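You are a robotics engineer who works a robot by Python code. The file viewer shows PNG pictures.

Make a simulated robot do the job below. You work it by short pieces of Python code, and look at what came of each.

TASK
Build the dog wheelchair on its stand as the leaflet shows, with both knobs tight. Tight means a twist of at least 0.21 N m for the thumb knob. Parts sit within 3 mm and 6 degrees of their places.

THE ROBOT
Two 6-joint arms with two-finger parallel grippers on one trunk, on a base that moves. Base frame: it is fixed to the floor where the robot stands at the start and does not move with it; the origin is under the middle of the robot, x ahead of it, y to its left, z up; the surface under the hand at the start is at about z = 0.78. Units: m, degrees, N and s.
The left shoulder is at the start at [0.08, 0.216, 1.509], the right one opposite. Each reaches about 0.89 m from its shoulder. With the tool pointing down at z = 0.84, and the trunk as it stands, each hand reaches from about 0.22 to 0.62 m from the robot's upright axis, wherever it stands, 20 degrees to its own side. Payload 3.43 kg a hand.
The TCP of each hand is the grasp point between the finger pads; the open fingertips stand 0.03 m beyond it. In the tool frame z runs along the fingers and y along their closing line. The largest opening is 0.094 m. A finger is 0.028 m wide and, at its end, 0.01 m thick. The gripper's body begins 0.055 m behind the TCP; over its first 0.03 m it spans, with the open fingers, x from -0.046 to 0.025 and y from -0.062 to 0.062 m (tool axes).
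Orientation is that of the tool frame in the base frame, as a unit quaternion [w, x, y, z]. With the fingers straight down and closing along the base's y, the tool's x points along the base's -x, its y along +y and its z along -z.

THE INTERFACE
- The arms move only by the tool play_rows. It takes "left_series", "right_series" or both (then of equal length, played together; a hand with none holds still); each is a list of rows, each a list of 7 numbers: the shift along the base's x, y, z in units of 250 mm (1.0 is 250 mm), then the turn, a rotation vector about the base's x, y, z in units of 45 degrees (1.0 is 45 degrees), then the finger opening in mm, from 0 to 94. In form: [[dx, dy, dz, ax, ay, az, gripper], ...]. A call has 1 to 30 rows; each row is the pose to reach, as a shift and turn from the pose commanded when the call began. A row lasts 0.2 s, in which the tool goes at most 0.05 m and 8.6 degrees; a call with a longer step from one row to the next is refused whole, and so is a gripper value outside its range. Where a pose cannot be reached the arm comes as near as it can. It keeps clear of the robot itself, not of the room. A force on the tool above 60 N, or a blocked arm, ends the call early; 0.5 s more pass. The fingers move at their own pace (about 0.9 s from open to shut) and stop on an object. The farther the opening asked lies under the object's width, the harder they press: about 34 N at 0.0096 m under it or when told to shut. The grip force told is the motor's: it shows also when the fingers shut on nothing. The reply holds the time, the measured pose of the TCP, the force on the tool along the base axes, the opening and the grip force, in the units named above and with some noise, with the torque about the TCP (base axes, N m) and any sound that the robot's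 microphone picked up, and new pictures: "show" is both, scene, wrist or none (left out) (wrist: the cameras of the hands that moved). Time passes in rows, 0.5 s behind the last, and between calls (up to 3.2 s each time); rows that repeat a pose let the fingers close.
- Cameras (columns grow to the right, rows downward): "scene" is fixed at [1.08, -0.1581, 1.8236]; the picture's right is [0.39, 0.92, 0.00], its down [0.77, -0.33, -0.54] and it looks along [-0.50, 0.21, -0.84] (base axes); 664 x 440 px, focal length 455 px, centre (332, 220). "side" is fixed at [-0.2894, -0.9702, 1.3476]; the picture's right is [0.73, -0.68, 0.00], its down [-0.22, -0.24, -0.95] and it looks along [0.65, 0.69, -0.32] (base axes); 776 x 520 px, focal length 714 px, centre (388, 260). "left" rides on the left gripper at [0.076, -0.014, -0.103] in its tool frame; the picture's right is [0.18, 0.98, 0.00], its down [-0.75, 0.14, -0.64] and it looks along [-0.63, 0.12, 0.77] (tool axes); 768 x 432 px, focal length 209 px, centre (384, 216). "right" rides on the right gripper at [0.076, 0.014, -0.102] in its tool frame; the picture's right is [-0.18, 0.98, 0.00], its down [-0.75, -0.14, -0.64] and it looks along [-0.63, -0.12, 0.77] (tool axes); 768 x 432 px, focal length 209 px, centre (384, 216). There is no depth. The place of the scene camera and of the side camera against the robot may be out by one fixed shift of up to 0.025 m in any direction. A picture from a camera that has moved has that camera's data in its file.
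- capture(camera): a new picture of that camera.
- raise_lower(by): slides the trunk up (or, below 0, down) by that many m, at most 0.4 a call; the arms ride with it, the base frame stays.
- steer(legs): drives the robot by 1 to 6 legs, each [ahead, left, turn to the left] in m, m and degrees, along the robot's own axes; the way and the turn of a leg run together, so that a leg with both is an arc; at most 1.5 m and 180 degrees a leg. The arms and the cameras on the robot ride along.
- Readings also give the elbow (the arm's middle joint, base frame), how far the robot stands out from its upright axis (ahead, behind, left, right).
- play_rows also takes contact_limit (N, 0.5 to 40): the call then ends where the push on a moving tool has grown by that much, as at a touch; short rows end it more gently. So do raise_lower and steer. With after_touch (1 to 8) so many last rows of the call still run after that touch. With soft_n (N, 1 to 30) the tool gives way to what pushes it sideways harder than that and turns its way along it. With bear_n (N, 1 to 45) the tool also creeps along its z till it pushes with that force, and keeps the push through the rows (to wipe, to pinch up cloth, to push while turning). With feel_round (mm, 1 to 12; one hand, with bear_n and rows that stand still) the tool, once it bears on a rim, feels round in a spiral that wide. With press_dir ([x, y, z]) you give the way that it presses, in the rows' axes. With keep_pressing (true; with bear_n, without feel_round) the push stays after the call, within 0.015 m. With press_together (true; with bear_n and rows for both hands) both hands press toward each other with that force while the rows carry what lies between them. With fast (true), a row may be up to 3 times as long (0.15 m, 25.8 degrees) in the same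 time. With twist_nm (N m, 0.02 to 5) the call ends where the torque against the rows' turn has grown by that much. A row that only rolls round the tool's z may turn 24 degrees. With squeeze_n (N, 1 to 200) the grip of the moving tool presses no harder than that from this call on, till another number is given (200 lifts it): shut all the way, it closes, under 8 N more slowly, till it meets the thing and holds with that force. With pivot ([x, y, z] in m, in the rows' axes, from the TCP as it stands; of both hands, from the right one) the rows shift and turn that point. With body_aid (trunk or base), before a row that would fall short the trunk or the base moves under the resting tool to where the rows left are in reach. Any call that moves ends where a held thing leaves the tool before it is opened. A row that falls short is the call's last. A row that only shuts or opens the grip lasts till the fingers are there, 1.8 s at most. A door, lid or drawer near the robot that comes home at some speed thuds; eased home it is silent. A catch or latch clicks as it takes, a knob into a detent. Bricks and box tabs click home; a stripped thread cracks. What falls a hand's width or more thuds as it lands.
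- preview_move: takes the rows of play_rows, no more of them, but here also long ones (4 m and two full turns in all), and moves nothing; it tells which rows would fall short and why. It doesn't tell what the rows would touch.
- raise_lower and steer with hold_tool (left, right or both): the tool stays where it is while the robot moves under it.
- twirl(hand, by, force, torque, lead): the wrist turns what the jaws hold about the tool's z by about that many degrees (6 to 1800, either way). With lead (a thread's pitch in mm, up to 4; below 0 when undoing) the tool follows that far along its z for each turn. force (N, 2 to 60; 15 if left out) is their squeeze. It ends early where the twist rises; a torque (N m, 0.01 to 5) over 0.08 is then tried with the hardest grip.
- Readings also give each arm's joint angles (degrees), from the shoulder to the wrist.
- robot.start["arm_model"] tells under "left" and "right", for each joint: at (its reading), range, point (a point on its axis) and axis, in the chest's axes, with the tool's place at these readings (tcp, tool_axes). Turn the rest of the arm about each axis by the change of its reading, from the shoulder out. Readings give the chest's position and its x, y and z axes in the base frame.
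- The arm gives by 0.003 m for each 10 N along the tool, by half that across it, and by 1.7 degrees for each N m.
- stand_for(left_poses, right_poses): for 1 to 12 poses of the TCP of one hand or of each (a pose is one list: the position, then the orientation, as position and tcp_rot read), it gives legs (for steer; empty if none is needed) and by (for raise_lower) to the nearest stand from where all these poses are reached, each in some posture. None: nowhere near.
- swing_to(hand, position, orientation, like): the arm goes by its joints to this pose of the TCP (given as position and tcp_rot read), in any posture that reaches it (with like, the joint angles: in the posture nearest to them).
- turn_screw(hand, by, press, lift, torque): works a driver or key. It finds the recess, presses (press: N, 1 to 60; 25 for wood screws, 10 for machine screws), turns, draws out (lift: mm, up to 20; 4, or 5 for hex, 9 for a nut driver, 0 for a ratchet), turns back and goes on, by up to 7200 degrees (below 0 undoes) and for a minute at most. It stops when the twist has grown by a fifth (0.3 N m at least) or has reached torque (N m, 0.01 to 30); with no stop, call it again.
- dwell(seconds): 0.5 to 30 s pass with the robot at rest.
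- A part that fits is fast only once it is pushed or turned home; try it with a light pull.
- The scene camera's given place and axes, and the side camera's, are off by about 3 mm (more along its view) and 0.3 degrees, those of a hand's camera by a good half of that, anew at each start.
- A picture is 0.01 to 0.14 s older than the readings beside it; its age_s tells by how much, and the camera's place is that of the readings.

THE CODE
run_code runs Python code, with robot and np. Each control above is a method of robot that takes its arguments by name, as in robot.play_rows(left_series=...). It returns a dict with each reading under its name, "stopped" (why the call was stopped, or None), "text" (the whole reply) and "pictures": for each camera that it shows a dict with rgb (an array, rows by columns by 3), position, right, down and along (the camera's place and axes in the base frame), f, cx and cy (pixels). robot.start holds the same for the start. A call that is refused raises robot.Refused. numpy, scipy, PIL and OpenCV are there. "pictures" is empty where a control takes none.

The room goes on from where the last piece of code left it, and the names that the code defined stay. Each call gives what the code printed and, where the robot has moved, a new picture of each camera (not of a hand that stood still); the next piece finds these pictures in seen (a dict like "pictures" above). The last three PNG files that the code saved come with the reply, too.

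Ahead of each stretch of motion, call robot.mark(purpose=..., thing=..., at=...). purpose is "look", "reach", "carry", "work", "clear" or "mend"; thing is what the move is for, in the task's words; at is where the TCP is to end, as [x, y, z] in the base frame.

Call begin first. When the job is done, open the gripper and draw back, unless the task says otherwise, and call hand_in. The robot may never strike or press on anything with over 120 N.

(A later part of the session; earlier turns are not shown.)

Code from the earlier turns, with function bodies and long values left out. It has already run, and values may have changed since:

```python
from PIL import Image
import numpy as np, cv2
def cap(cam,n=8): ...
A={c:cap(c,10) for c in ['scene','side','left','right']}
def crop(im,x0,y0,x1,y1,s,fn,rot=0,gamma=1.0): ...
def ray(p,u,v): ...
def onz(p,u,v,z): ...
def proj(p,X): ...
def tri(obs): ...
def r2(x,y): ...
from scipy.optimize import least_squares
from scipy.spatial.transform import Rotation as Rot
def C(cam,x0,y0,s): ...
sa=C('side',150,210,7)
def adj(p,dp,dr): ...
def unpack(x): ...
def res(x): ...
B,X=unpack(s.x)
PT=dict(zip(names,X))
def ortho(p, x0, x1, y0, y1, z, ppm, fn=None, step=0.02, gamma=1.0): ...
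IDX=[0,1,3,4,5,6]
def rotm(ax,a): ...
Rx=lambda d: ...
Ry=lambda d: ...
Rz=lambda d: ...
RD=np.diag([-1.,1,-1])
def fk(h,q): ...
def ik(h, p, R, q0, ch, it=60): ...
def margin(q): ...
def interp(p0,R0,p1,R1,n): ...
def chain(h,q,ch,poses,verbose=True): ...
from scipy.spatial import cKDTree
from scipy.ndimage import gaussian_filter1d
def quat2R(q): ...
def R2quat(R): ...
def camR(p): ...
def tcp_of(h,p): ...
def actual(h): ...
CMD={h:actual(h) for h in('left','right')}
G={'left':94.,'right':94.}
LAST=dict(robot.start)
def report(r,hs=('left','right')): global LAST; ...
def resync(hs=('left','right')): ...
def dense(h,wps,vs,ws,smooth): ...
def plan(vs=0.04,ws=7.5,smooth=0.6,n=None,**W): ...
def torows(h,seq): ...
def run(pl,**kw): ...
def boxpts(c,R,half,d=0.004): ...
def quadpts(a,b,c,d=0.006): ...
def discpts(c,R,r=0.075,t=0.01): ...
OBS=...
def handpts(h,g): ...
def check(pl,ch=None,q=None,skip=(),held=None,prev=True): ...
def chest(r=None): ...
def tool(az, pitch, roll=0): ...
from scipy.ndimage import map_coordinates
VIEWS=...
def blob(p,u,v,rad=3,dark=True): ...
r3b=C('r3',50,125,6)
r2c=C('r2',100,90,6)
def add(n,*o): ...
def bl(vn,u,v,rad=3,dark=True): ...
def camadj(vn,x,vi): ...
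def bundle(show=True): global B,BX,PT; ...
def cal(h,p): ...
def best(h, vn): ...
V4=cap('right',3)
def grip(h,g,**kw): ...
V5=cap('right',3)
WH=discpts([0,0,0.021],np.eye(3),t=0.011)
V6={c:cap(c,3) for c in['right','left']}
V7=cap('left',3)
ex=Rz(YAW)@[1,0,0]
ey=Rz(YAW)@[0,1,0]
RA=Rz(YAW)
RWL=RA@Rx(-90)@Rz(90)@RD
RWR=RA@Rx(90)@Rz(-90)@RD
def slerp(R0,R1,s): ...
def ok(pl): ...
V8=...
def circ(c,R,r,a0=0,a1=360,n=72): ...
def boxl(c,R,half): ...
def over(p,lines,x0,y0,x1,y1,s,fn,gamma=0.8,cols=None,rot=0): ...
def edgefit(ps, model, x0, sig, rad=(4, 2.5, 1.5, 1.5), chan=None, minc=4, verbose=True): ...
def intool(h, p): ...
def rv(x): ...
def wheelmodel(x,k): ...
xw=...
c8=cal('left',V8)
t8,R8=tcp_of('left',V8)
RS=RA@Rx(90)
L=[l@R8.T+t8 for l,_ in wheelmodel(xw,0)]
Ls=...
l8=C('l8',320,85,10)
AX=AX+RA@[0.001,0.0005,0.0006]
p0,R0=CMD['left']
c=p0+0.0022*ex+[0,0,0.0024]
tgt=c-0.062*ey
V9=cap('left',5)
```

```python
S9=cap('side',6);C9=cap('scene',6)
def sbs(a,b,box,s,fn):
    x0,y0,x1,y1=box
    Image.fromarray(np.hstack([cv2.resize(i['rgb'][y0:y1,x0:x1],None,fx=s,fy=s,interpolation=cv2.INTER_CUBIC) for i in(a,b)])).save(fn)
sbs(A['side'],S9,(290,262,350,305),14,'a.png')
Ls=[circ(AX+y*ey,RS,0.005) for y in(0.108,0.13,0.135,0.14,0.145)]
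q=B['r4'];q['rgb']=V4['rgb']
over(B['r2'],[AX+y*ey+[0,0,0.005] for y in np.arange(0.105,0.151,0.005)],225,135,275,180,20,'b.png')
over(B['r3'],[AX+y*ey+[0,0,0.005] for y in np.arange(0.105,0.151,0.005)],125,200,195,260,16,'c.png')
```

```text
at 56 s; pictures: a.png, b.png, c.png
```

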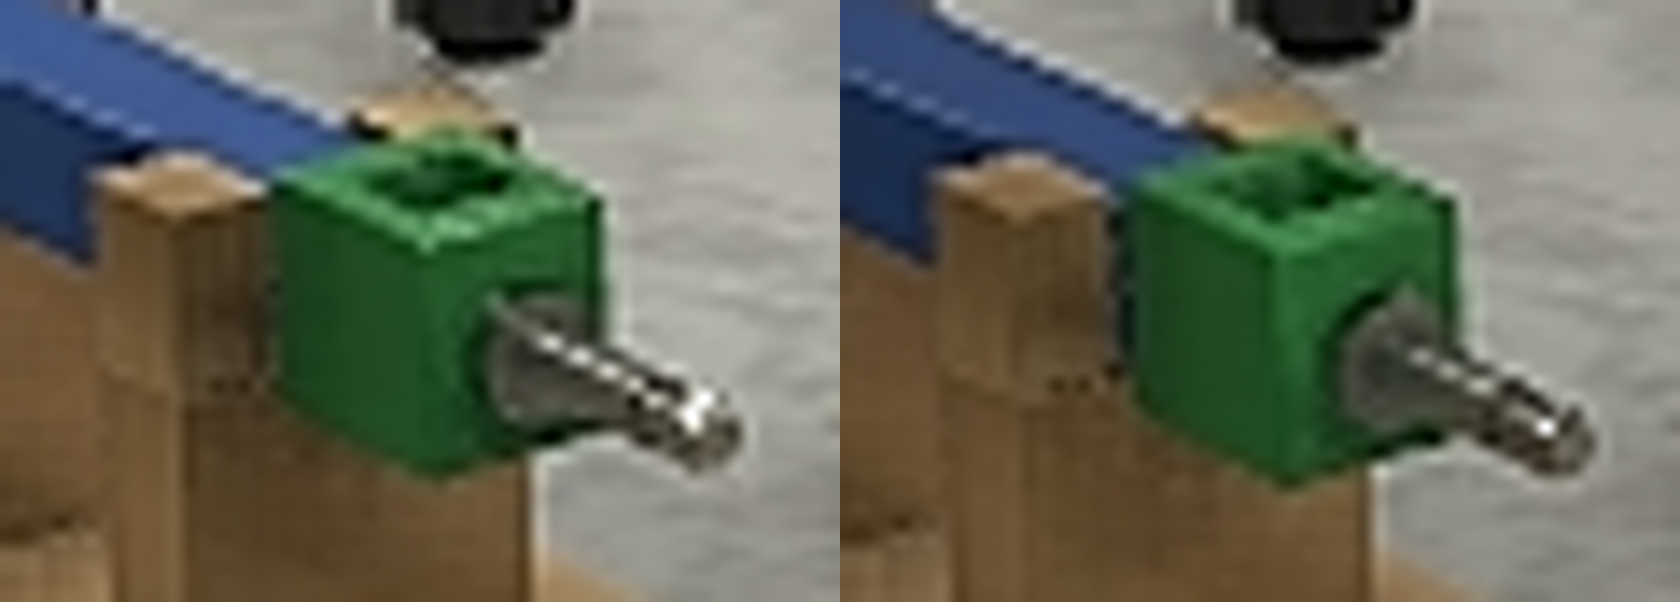

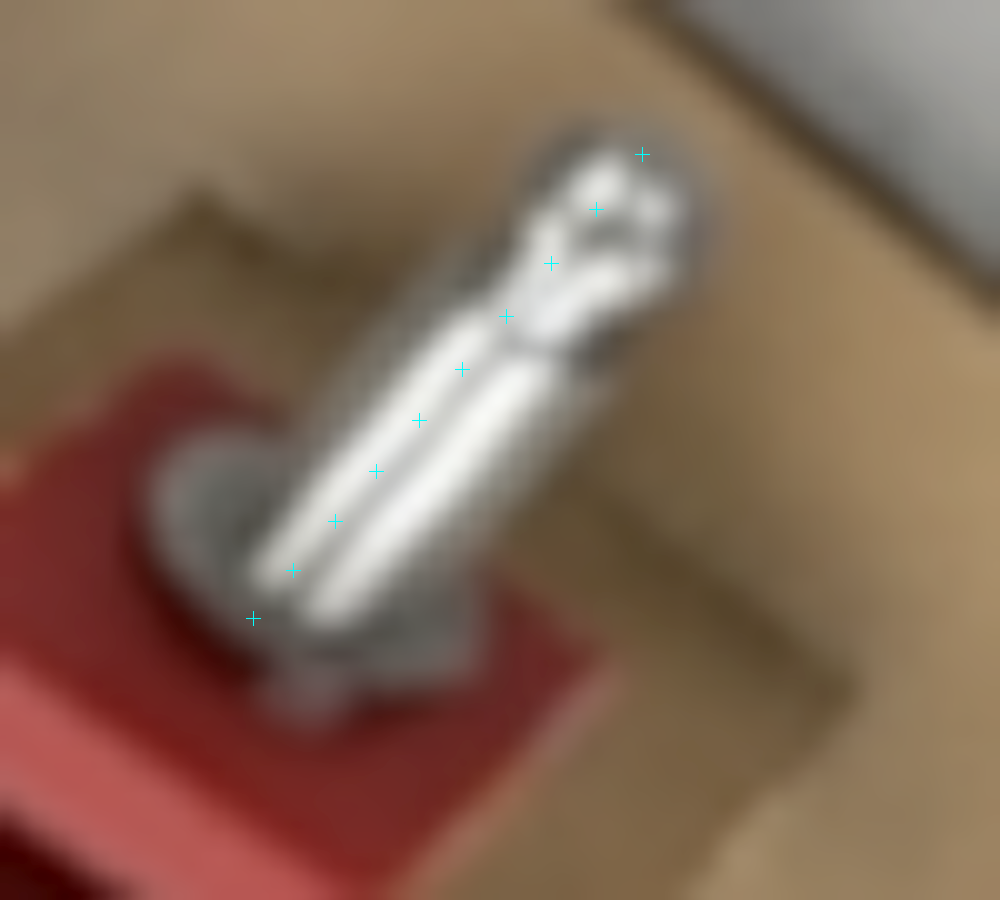

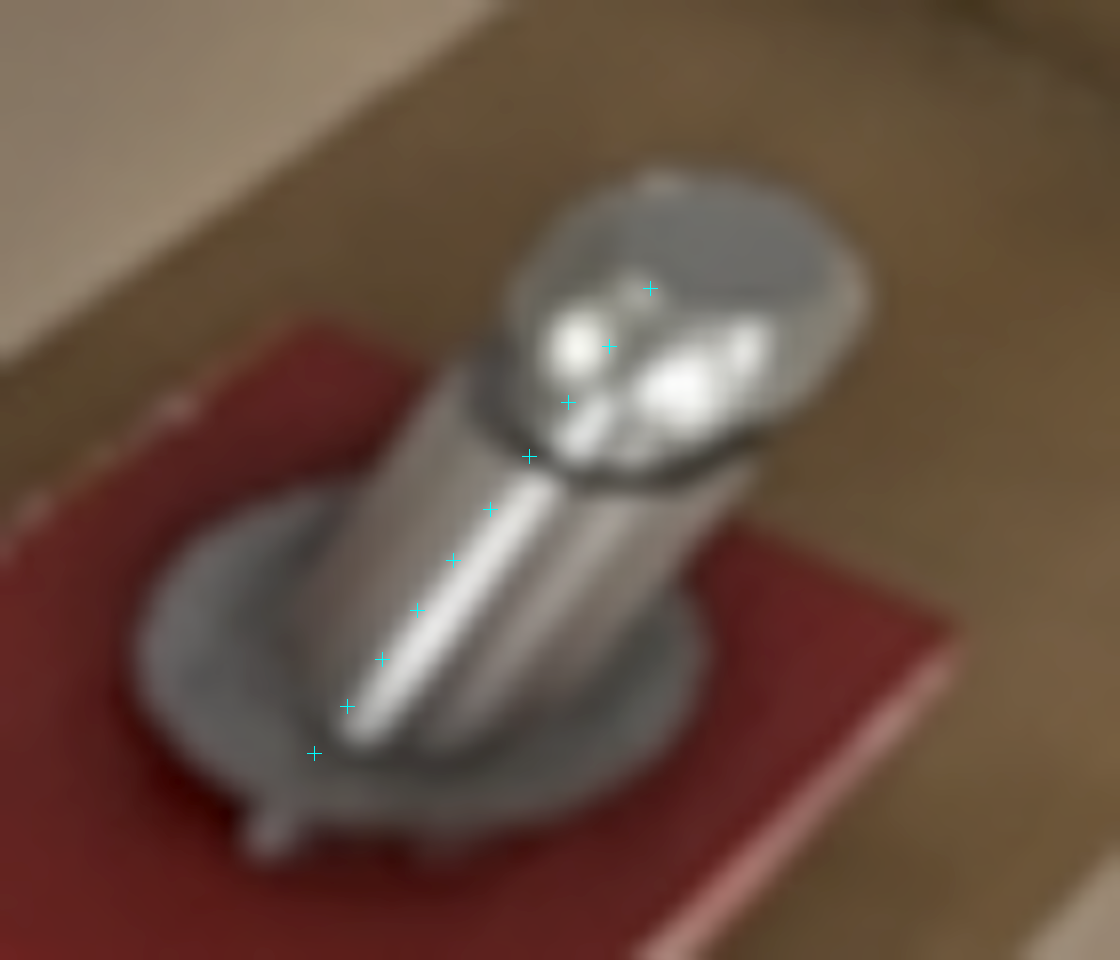

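```python
robot.mark(purpose='clear',thing='wheel',at=[0.52,0.66,1.02])
p0,R0=CMD['left']
r=run({'left':[(p0+0.002*ey,R0,66),(p0+0.003*ey,R0,72),(p0+0.003*ey,R0,72)]})
S10=cap('side',4);V10=cap('left',4)
sbs(S9,S10,(220,220,350,305),6,'a.png')
sbs(V9,V10,(320,110,450,230),6,'b.png')
```

```text
stopped: None | t 57.5 | base [0.1314, 0.2415, -0.2] chest z 1.3776
 left: at [0.4721 0.2451 0.8666] cmd-act mm [ 0.9 -1.6 -0.7] deg [-0.1 -0.1  0.5] F [0.0, 0.4, -0.2] T [0.0, 0.0, 0.01] w 0.072 gf 0.1 q [ -2  -7   0  76  89 -91  69]
  > left joints allow a turn about the tool's z of: [240.0, -100.0]
at 60 s; pictures: scene, left, side, a.png, b.png
```

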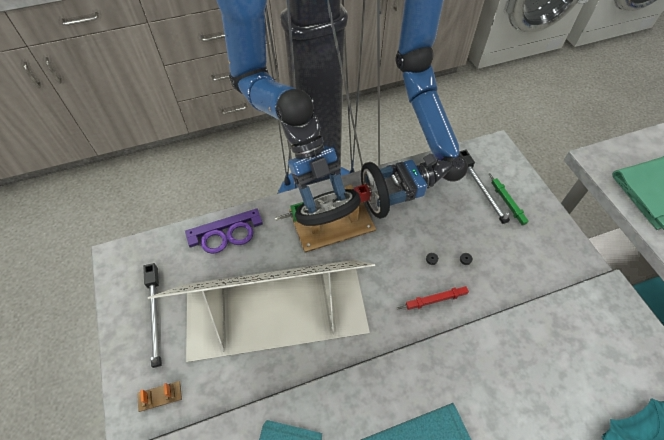

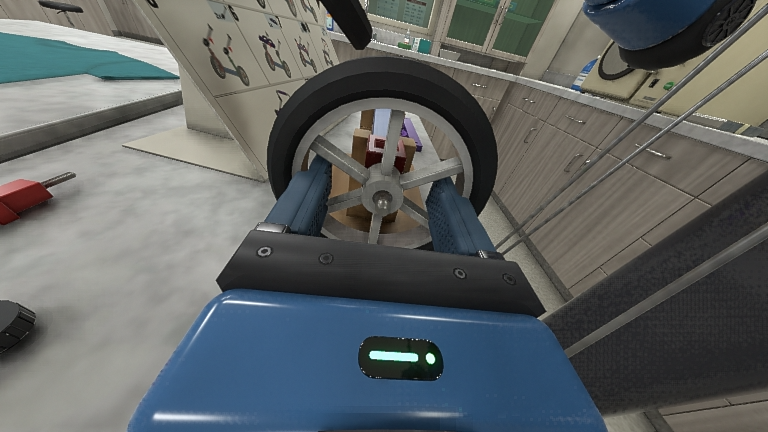

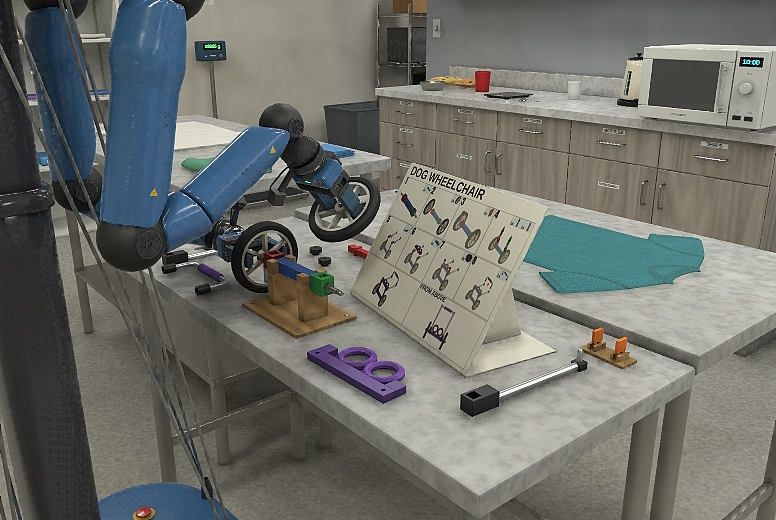

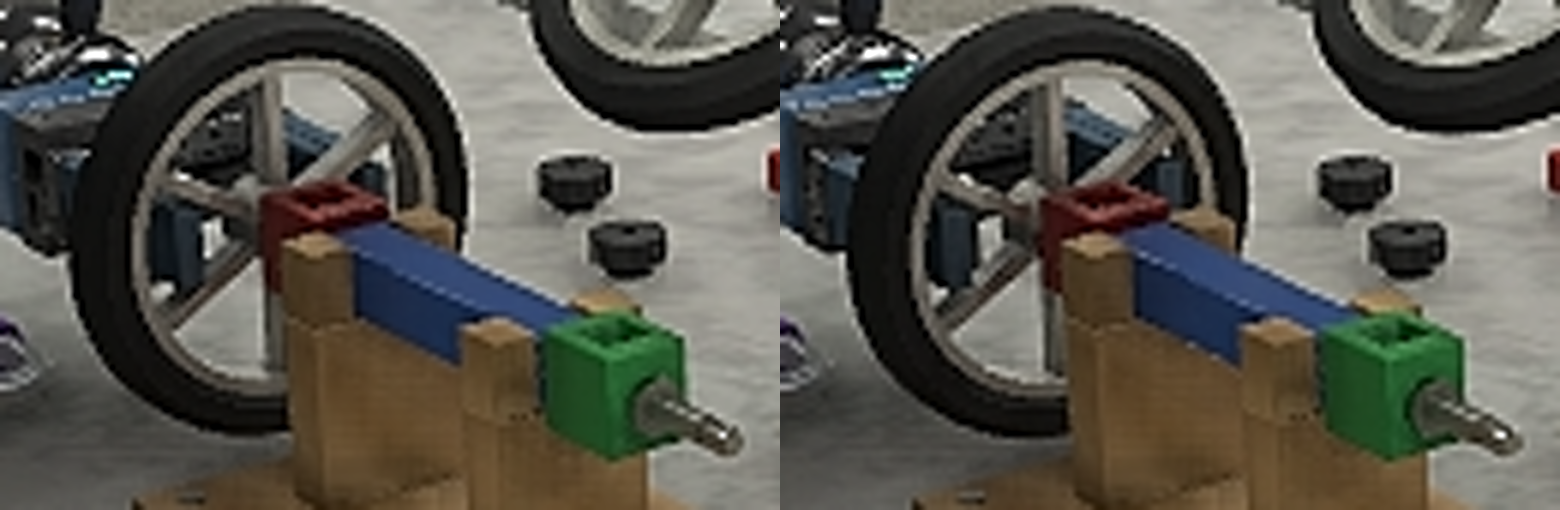

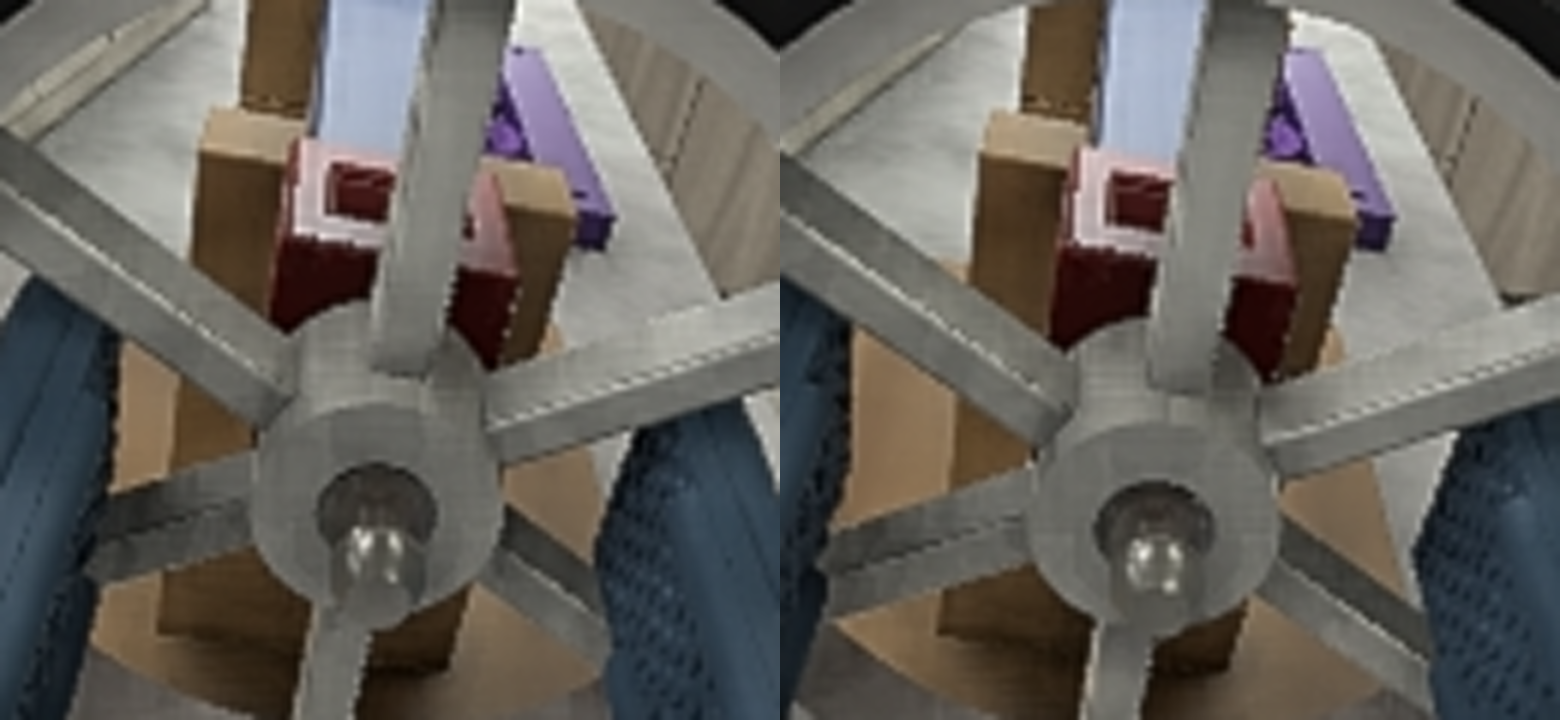

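```python
def hubmodel(x,k):
    R=rv([x[3],x[4],0]);c=x[:3]
    return [(circ(c+R[:,2]*0.0032,R,0.060,-75,75,50),0),(circ(c+R[:,2]*0.0032,R,0.0547,-70,70,50),0),(circ(c,R,0.01425,60,130,10),0),(circ(c,R,0.01425,230,300,10),0),(circ(c,R,0.0066,-100,100,20),0)]
for v,x0 in((V9,-0.0024),(V10,-0.005)):
    x=edgefit([intool('left',v)],hubmodel,[x0,0,0.0119,0,0],[.003,.003,.003,.05,.05]);t,R=tcp_of('left',v)
    print(x*1000,'axle frame',RA.T@(R@x[:3]+t-AX)*1000)
over(intool('left',V10),[l for l,_ in hubmodel(x,0)],320,90,450,230,8,'a.png')
sbs(V9,V10,(362,175,402,220),20,'b.png')
```

```text
edges 130 median err px 0.19 inliers 0.90
[-2.4037  0.0183 12.413   5.6988 10.2832] axle frame [ -0.1704 125.6238  -1.3941]
edges 131 median err px 0.11 inliers 0.94
[-4.3056  0.2333 11.7423 -0.591   3.2468] axle frame [ -0.1835 127.3882  -1.9545]
at 60 s; pictures: a.png, b.png
```

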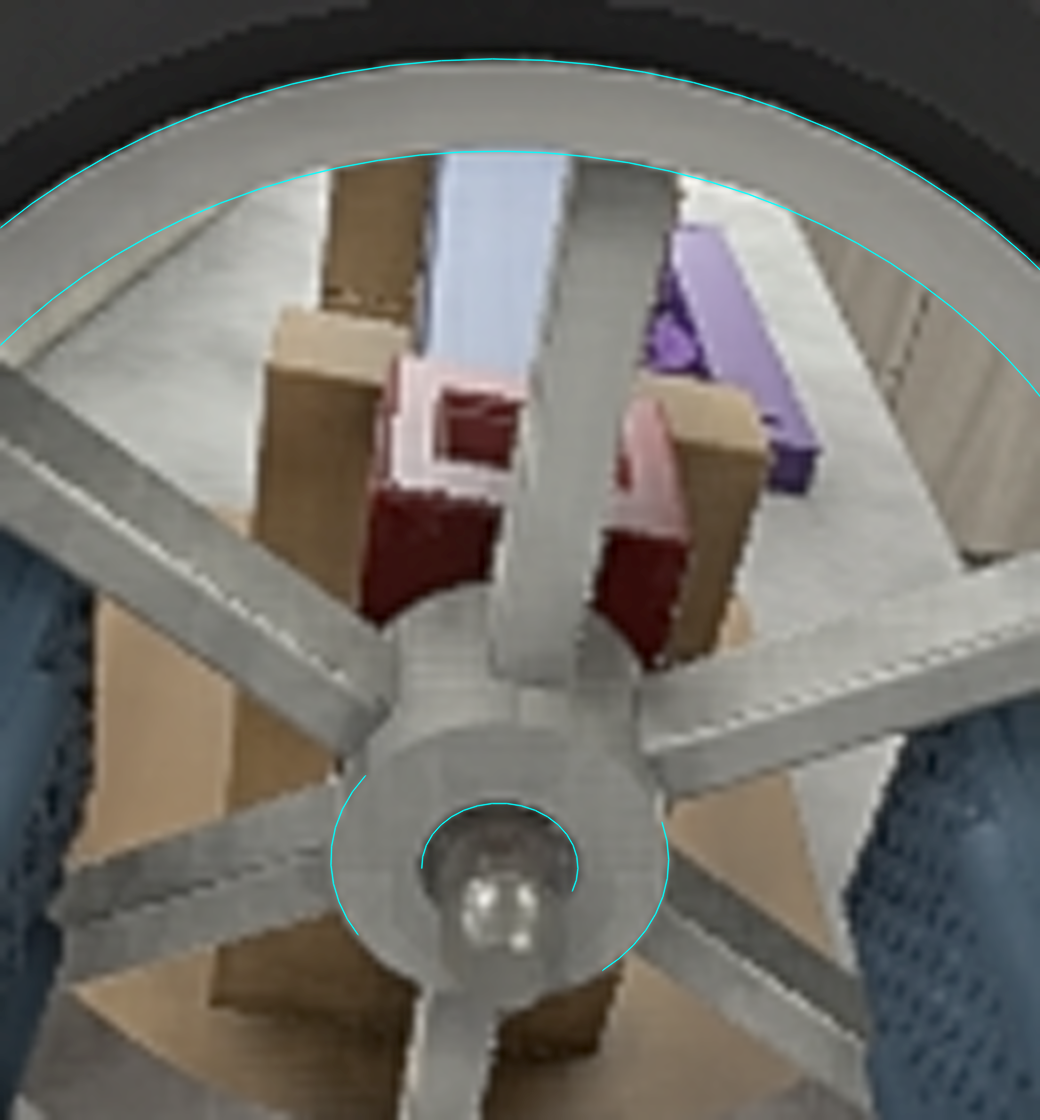

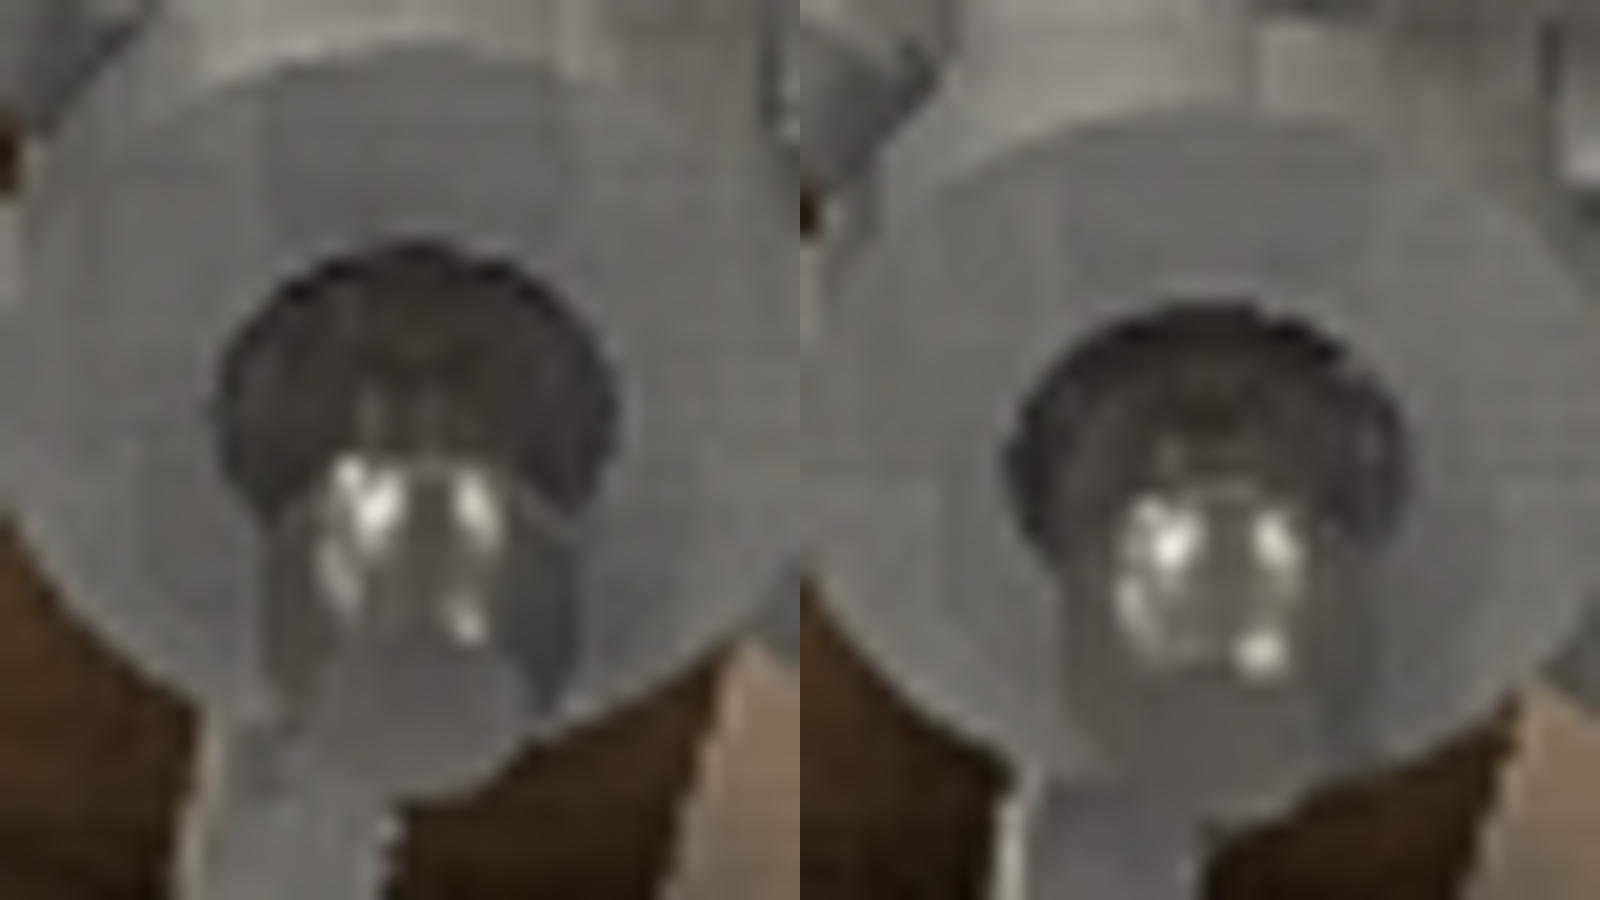

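```python
p0,R0=CMD['left']
OBS['wheelL']=discpts(AX+0.119*ey,RS,t=0.011)
RGP=tool(-2,55,0)
pl=plan(left=[(p0+0.04*ey,R0,72,0.4),(p0+0.09*ey+[0.03,0,0.05],slerp(R0,RGP,0.2),60),((0.57,0.55,0.99),slerp(R0,RGP,0.7),40),((0.57,0.70,1.01),RGP,36)])
q=check(pl)
if ok(pl): r=run(pl)
```

```text
left 24 rows; margin -11 (row 14, joint 4) err 0.0000 end q [  45    4  122   25 -100  -37] near(mm,row): {('hand', 'axle'): (22, 0), ('hand', 'yoke'): (22, 0), ('hand', 'wheelL'): (1, 0), ('arm', 'yoke'): (27, 0)}
left hand would fall short: row 9, 10, 11, 12, 13, 14, 15, 16, 17, 18, 19, 20, 21, 22, 23, 24 (row 9: joint 5 at its end (1 is at the shoulder); short by 0.008 m and 2.0 degrees; another posture of the arm reaches the last pose; with body_aid the robot looks for a place from which the rows are in reach)
at 62 s; pictures: scene, side
```

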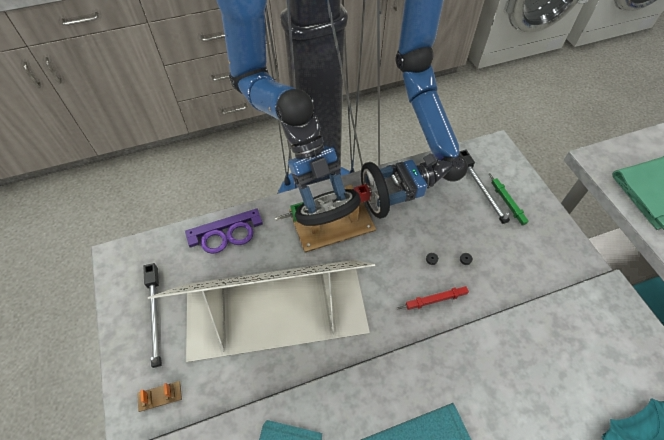

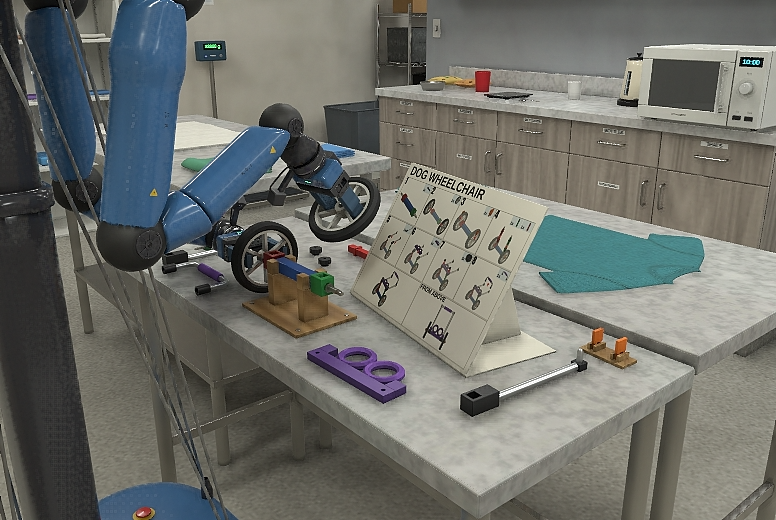

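```python
def qnow(h): return np.array(LAST[h+'_joint angles'])[IDX]
def wfk(h,q,ch=None):
    ch=chest() if ch is None else ch;t,R,_,_=fk(h,q);return Rz(ch[3])@t+ch[:3],Rz(ch[3])@R
def jway(h,keys,q=None,n=6,ch=None):
    # keys: (p,R,g[,seed]); joint-space legs between them
    q=qnow(h) if q is None else q;ch=chest() if ch is None else np.array(ch,float);W=[];g0=None
    for i,k in enumerate(keys):
        q1,e,_=ik(h,np.array(k[0],float),k[1],k[3] if len(k)>3 else q,ch);assert e<1e-3,(i,e)
        if i>0:
            for s in np.linspace(0,1,n+1)[1:]:
                p,R=wfk(h,q+(q1-q)*s,ch);W.append((p,R,g0+(k[2]-g0)*s))
        q=q1;g0=k[2];print('  key',i,np.round(q))
    return W
a=(p0+0.045*ey,R0,72)
pl=plan(left=[a+(0.4,)]+jway('left',[a,((0.55,0.43,0.95),Rz(25)@slerp(R0,RGP,0.3),55),((0.57,0.70,1.01),RGP,36,[45,4,122,25,-100,-37])]))
q=check(pl)
if ok(pl): r=run(pl)
```

```text
key 0 [  7.  -7.  76.  86. -99.  69.]
  key 1 [  25.   -4.  108.   62. -107.   70.]
  key 2 [  45.    4.  122.   25. -100.  -37.]
left 26 rows; margin 8 (row 9, joint 4) err 0.0000 end q [  45    4  122   25 -100  -37] near(mm,row): {('hand', 'axle'): (22, 0), ('hand', 'yoke'): (22, 0), ('hand', 'wheelL'): (1, 0), ('arm', 'yoke'): (27, 0)}
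every row is in reach
stopped: None | t 70.2 | base [0.1314, 0.2417, -0.2] chest z 1.3776
 left: at [0.5674 0.7011 1.0098] cmd-act mm [ 2.6 -1.1  0.2] deg [-0.3 -0.  -0.3] F [0.6, 0.3, 0.2] T [0.02, -0.02, 0.03] w 0.037 gf 0.1 q [  45    4    0  122   25 -100  -37]
  > left joints allow a turn about the tool's z of: [130.0, -210.0]
at 71 s; pictures: scene, left, side
```

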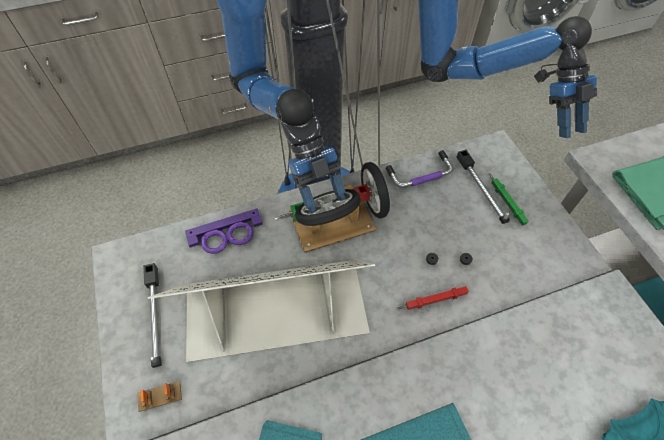

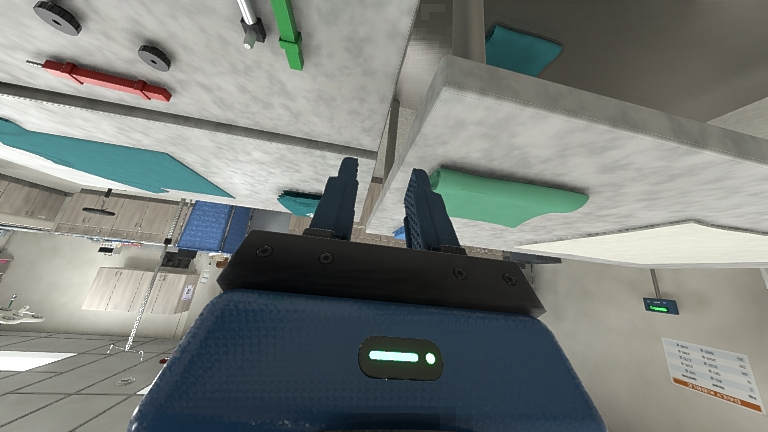

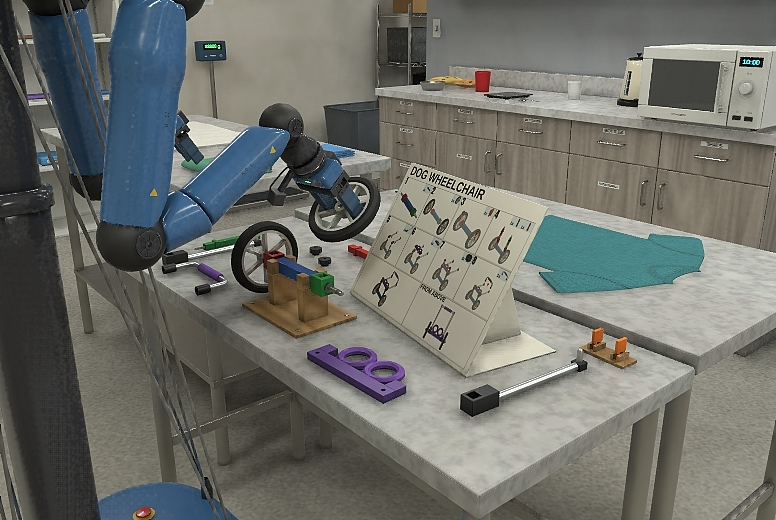

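```python
S11=cap('side',3);C11=cap('scene',3)
print(LAST['stands out'])
crop(S11,60,440,280,520,6,'a.png',gamma=0.7)
crop(C11,260,140,380,210,10,'b.png',gamma=0.7)
s=seen['side'] if 'side' in seen else None
```

```text
[0.466, 0.402, 0.512, 0.378]
at 74 s; pictures: a.png, b.png
```

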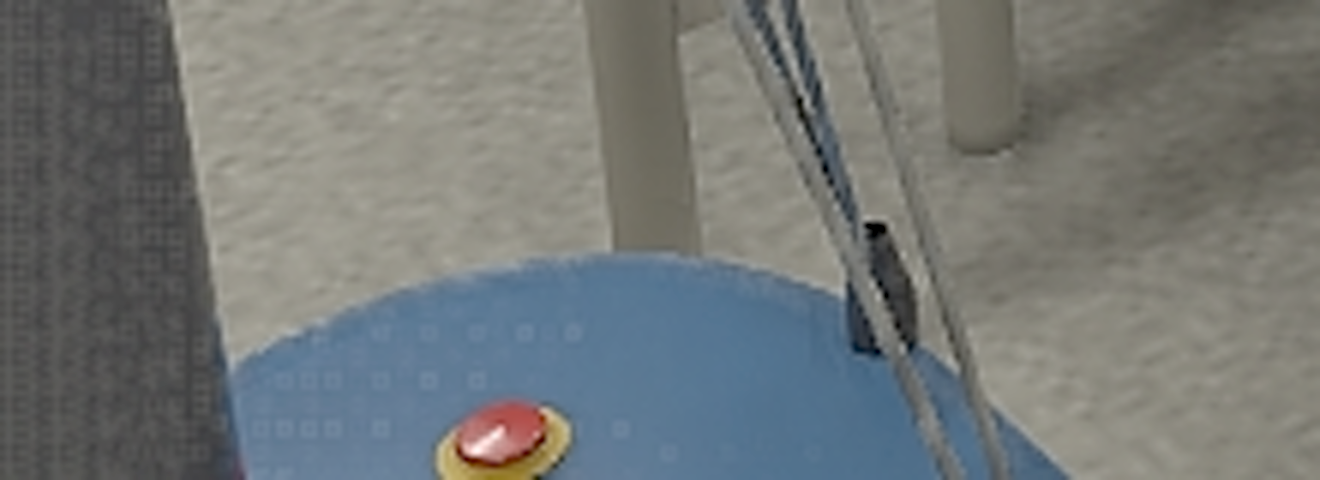

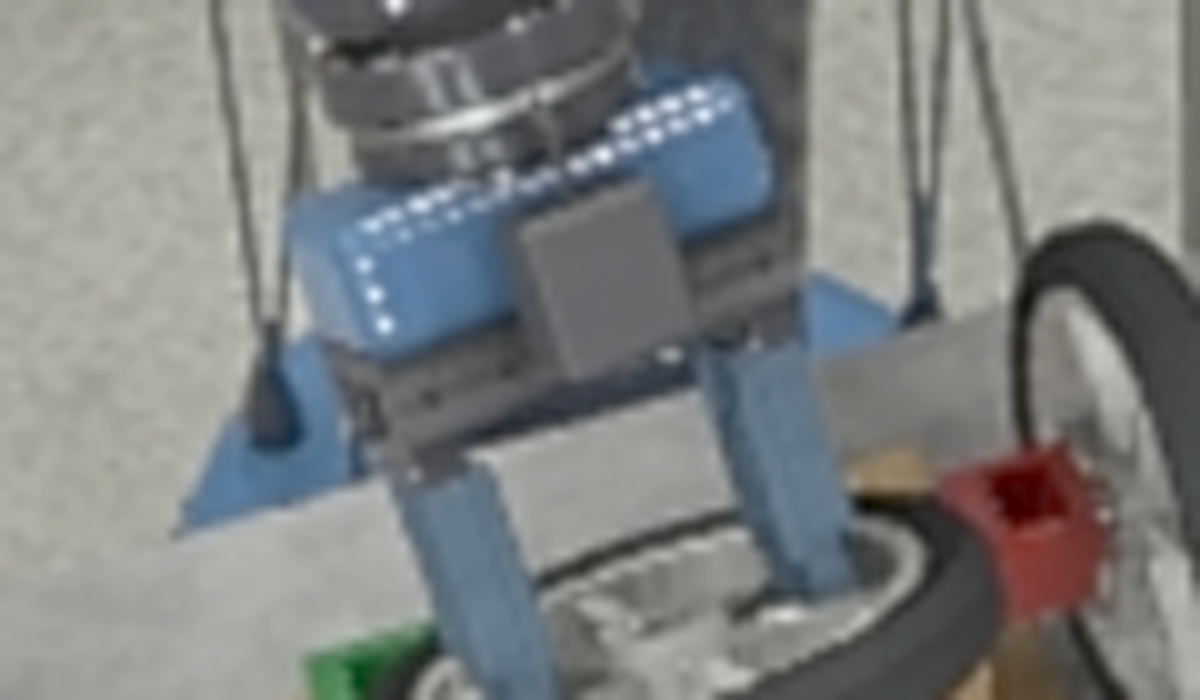

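```python
for z in(0.2,0.25,0.3):
    print(z,[np.round(onz(B['side'],60+u/6,440+v/6,z)[:2]-[0.1314,0.2417],3).tolist() for u,v in[(240,365),(450,280),(650,255),(850,300),(1070,475),(885,350)]],
      [np.round(onz(B['scene'],150+u/5,v/5,z)[:2],3).tolist() for u,v in[(365,895),(690,860),(278,1062),(812,912)]])
cl=[tri([(B['side'],570+455/16,315+238/16),(B['scene'],125+251/6,195+1152/6),(B['right'],340+321/6,1295/6)]),tri([(B['side'],570+825/16,315+390/16),(B['scene'],125+110/6,195+1190/6),(B['right'],340+193/6,1298/6)])]
print(cl)
CL=[c[0] for c in cl]
for ch in[(0.10,-0.17,1.3776,0),(0.12,-0.15,1.3776,0),(0.10,-0.2,1.3776,0)]:
    print(ch)
    for c in CL:
        for nm,R in(('cam-y',Rz(83)@RD),('cam+y',Rz(-97)@RD),('cam-x',Rz(-7)@RD)):
            print(nm,end=' ');check({'right':[(np.r_[c[:2],0.835],R,40)]},ch=ch,q={'right':np.array([0,40,40,0,-80,0.])},prev=False,skip=('clips','railR'))
```

```text
0.2 [[0.059, 0.361], [0.147, 0.355], [0.217, 0.312], [0.264, 0.226], [0.272, 0.067], [0.258, 0.187]] [[-0.274, -0.11], [-0.197, 0.172], [-0.128, -0.227], [-0.099, 0.251]]
0.25 [[0.038, 0.292], [0.122, 0.286], [0.189, 0.246], [0.234, 0.163], [0.242, 0.011], [0.228, 0.125]] [[-0.232, -0.111], [-0.158, 0.162], [-0.09, -0.225], [-0.063, 0.239]]
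0.3 [[0.017, 0.223], [0.097, 0.217], [0.16, 0.179], [0.203, 0.1], [0.211, -0.045], [0.198, 0.064]] [[-0.19, -0.113], [-0.118, 0.151], [-0.053, -0.223], [-0.026, 0.226]]
[(array([ 0.7374, -0.3878,  0.821 ]), [array([-0.96, -0.97]), array([-1.02,  1.28]), array([ 0.24, -0.9 ])]), (array([ 0.7308, -0.4352,  0.8211]), [array([-1.14, -0.8 ]), array([-0.91,  1.14]), array([ 0.06, -0.67])])]
(0.1, -0.17, 1.3776, 0)
cam-y right 1 rows; margin 31 (row 0, joint 4) err 0.0000 end q [  0  37  48   0 -84 -83] near(mm,row): {('hand', 'table'): (27, 0), ('arm', 'leaflet'): (10, 0)}
cam+y right 1 rows; margin 31 (row 0, joint 4) err 0.0000 end q [  0  37  48   0 -84  97] near(mm,row): {('hand', 'table'): (27, 0), ('arm', 'leaflet'): (10, 0)}
cam-x right 1 rows; margin 31 (row 0, joint 4) err 0.0000 end q [  0  37  48   0 -84   7] near(mm,row): {('hand', 'table'): (27, 0), ('arm', 'leaflet'): (10, 0)}
cam-y right 1 rows; margin 30 (row 0, joint 4) err 0.0000 end q [  5  35  50   0 -85 -88] near(mm,row): {('hand', 'table'): (27, 0)}
cam+y right 1 rows; margin 30 (row 0, joint 4) err 0.0000 end q [  5  35  50   0 -85  92] near(mm,row): {('hand', 'table'): (27, 0)}
cam-x right 1 rows; margin 30 (row 0, joint 4) err 0.0000 end q [  5  35  50   0 -85   2] near(mm,row): {('hand', 'table'): (27, 0)}
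(0.12, -0.15, 1.3776, 0)
cam-y right 1 rows; margin 27 (row 0, joint 4) err 0.0000 end q [  2  32  56   0 -88 -85] near(mm,row): {('hand', 'table'): (27, 0), ('arm', 'leaflet'): (5, 0)}
cam+y right 1 rows; margin 27 (row 0, joint 4) err 0.0000 end q [  2  32  56   0 -88  95] near(mm,row): {('hand', 'table'): (27, 0), ('arm', 'leaflet'): (5, 0)}
cam-x right 1 rows; margin 27 (row 0, joint 4) err 0.0000 end q [  2  32  56   0 -88   5] near(mm,row): {('hand', 'table'): (27, 0), ('arm', 'leaflet'): (5, 0)}
cam-y right 1 rows; margin 27 (row 0, joint 4) err 0.0000 end q [  7  31  57   0 -88 -90] near(mm,row): {('hand', 'table'): (27, 0)}
cam+y right 1 rows; margin 27 (row 0, joint 4) err 0.0000 end q [  7  31  57   0 -88  90] near(mm,row): {('hand', 'table'): (27, 0)}
cam-x right 1 rows; margin 27 (row 0, joint 4) err 0.0000 end q [  7  31  57   0 -88   0] near(mm,row): {('hand', 'table'): (27, 0)}
(0.1, -0.2, 1.3776, 0)
cam-y right 1 rows; margin 31 (row 0, joint 4) err 0.0000 end q [ -3  37  47   0 -84 -80] near(mm,row): {('hand', 'table'): (27, 0), ('arm', 'leaflet'): (15, 0)}
cam+y right 1 rows; margin 31 (row 0, joint 4) err 0.0000 end q [ -3  37  47   0 -84 100] near(mm,row): {('hand', 'table'): (27, 0), ('arm', 'leaflet'): (14, 0)}
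cam-x right 1 rows; margin 31 (row 0, joint 4) err 0.0000 end q [ -3  37  47   0 -84  10] near(mm,row): {('hand', 'table'): (27, 0), ('arm', 'leaflet'): (14, 0)}
cam-y right 1 rows; margin 30 (row 0, joint 4) err 0.0000 end q [  2  35  51   0 -85 -85] near(mm,row): {('hand', 'table'): (27, 0)}
cam+y right 1 rows; margin 30 (row 0, joint 4) err 0.0000 end q [  2  35  51   0 -85  95] near(mm,row): {('hand', 'table'): (27, 0)}
cam-x right 1 rows; margin 30 (row 0, joint 4) err 0.0000 end q [  2  35  51   0 -85   5] near(mm,row): {('hand', 'table'): (27, 0)}
at 74 s; pictures: none, as the robot has not moved
```

```python
d=np.array([0.10-0.1314,-0.16-0.2417,0])
tr={k:cKDTree(v) for k,v in OBS.items()}
for h in('right','left'):
    p,R=CMD[h];X=handpts(h,G[h] if h=='left' else 61)
    if h=='right': X=np.r_[X,WH]
    print(h,{k:round(1000*min(t.query(X@R.T+p+d*s)[0].min() for s in np.linspace(0,1,15))) for k,t in tr.items() if k in('leaflet','axle','wheelL')})
robot.mark(purpose='carry',thing='wheel',at=(AX-0.2*ey).tolist())
r=robot.steer(legs=[[float(d[0]),float(d[1]),0]])
resync();report(r)
```

```text
right {'leaflet': 41, 'axle': 50, 'wheelL': 90}
left {'leaflet': 223, 'axle': 131, 'wheelL': 72}
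stopped: None | t 88.9 | base [0.1004, -0.1544, 0.1] chest z 1.3787
 left: at [0.5354 0.3027 1.0101] cmd-act mm [ 0.4 -1.1 -1.3] deg [0.1 0.1 0. ] F [-0.1, 0.1, -0.9] T [-0.01, -0.01, -0.01] w 0.037 gf 0.1 q [  46    4    0  122   25 -100  -37]
 right: at [ 0.5044 -0.3401  0.9982] cmd-act mm [0.  0.3 0. ] deg [-0. -0. -0.] F [0.9, 0.3, -2.0] T [-0.01, 0.01, 0.01] w 0.0606 gf 33.9 q [ -6 -21   0 142   0 -81   0]
at 90 s; pictures: scene, right, left, side
```

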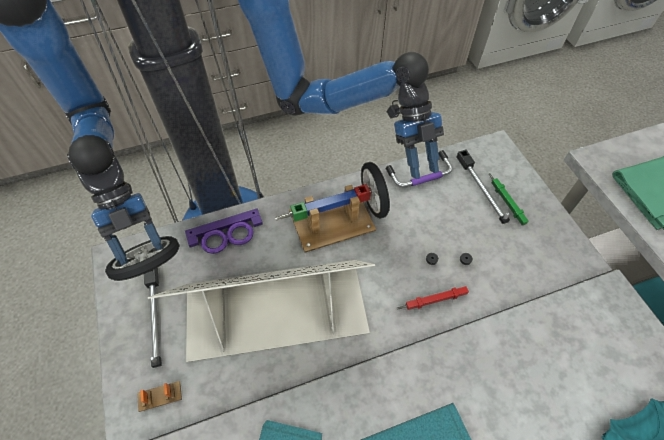

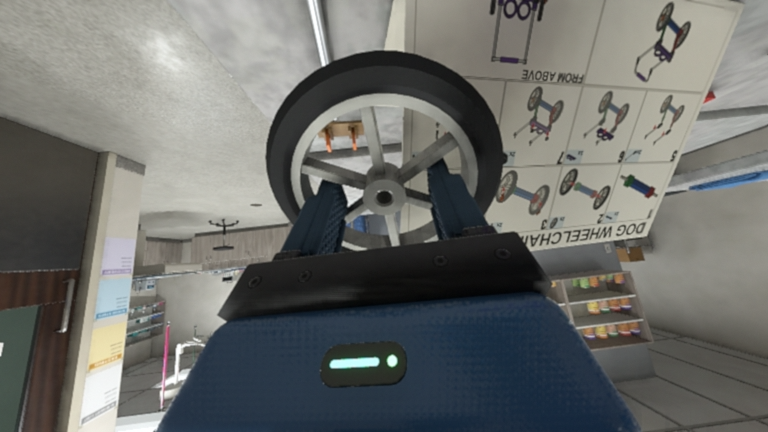

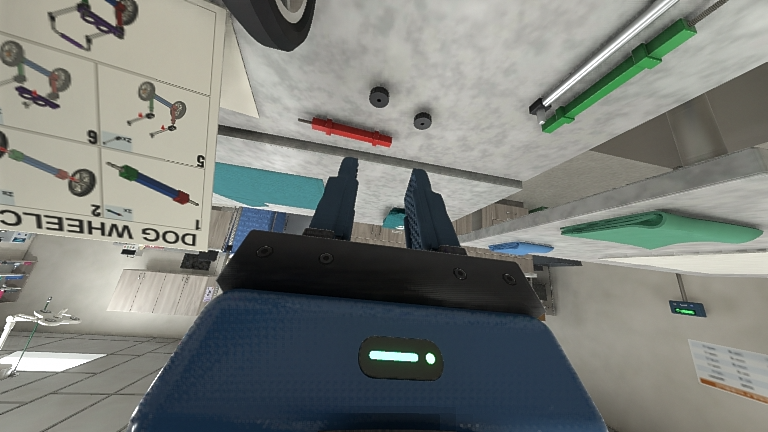

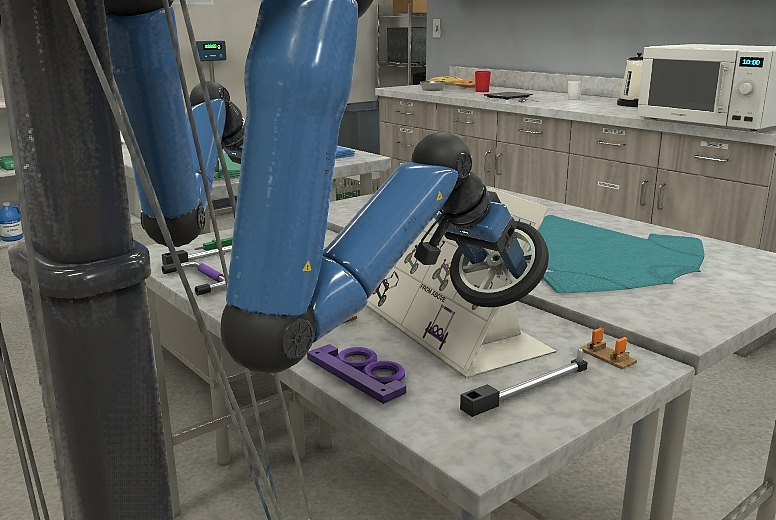

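```python
V12={c:cap(c,3) for c in['right','left']}
OBS['saddle']=np.r_[boxpts([0.367,-0.168,0.786],Rz(-2),np.array([0.0135,0.098,0.007])),boxpts([0.395,-0.083,0.786],Rz(-2),np.array([0.014,0.013,0.007])),boxpts([0.39,-0.254,0.786],Rz(-2),np.array([0.014,0.013,0.007])),discpts([0.416,-0.135,0.786],np.eye(3),0.035,0.007),discpts([0.414,-0.204,0.786],np.eye(3),0.035,0.007)]
p0,R0=CMD['right'];pm=AX-0.199*ey+[0,0,0.0015]
W=jway('right',[(p0,R0,0),(pm-0.012*ey+[0,0,0.03],RWR,0,[-26,-11,79,102,-63,65])],n=10)
pl=plan(right=W+[(pm,RWR,0,0.3)])
q=check(pl,held={'right':WH})
```

```text
key 0 [ -5. -21. 142.  -0. -81.  -0.]
  key 1 [-13. -10.  85.  94. -75.  74.]
right 25 rows; margin 6 (row 0, joint 2) err 0.0000 end q [-15  -8  77  97 -73  68] near(mm,row): {('held', 'leaflet'): (10, 4), ('held', 'saddle'): (10, 24), ('held', 'table'): (13, 24), ('held', 'axle'): (20, 24), ('hand', 'axle'): (22, 24), ('hand', 'saddle'): (27, 24), ('arm', 'saddle'): (28, 24), ('hand', 'leaflet'): (34, 24)}
every row is in reach
at 95 s; pictures: scene, side
```

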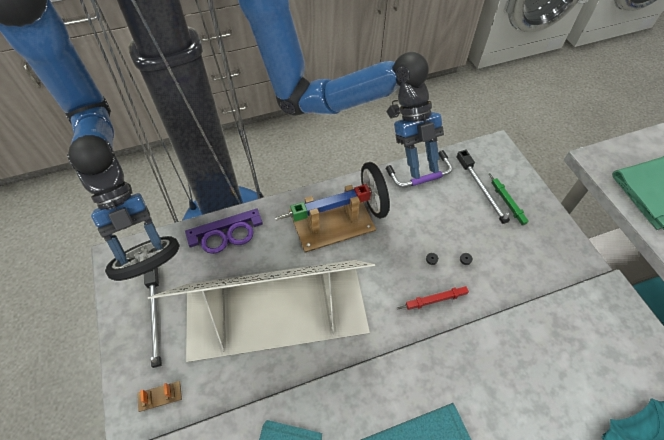

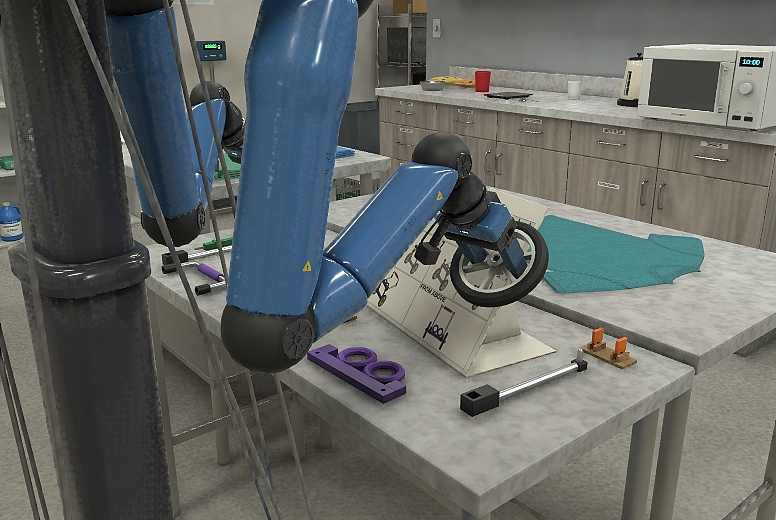

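```python
W2_=[(p+np.array([-0.035,0,0])*np.sin(np.pi*(i+1)/len(W)),R,g) for i,(p,R,g) in enumerate(W)]
pl=plan(right=W2_+[(pm,RWR,0,0.3)])
q=check(pl,held={'right':WH})
if ok(pl):
    r=run(pl)
    V13=cap('right',5);c13=cal('right',V13)
    xw=edgefit([intool('right',V13)],hubmodel,[-0.0022,0,0.0099,0,0],[.003,.003,.003,.05,.05]);print(xw*1000)
    Ls=[circ(AX-0.1095*ey,RS,0.011),circ(AX-0.1095*ey,RS,0.005),circ(AX-0.142*ey,RS,0.005)]+boxl(AX-0.0865*ey,RA,[0.014,0.018,0.018])+[PT[n] for n in('screw','screw00','screw01','screw11')]
    over(c13,Ls,320,85,450,220,10,'a.png')
```

```text
right 25 rows; margin 6 (row 0, joint 2) err 0.0000 end q [-15  -8  77  97 -73  68] near(mm,row): {('held', 'leaflet'): (27, 3), ('held', 'saddle'): (10, 24), ('held', 'table'): (13, 24), ('held', 'axle'): (20, 24), ('hand', 'axle'): (22, 24), ('hand', 'saddle'): (27, 24), ('arm', 'saddle'): (28, 24), ('hand', 'leaflet'): (34, 24)}
every row is in reach
stopped: None | t 103.1 | base [0.1004, -0.1545, 0.1] chest z 1.3792
 right: at [ 0.4546 -0.0929  0.8653] cmd-act mm [-2.1  0.5  0.3] deg [-0.  -0.   0.1] F [-0.3, 0.1, -2.2] T [-0.02, -0.05, 0.02] w 0.0605 gf 34.4 q [-16  -8   0  77  97 -72  68]
  > right joints allow a turn about the tool's z of: [100.0, -240.0]
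edges 137 median err px 0.10 inliers 0.96
[-2.272   0.133   9.8553 -1.9397 -5.4674]
at 105 s; pictures: scene, right, side, a.png
```

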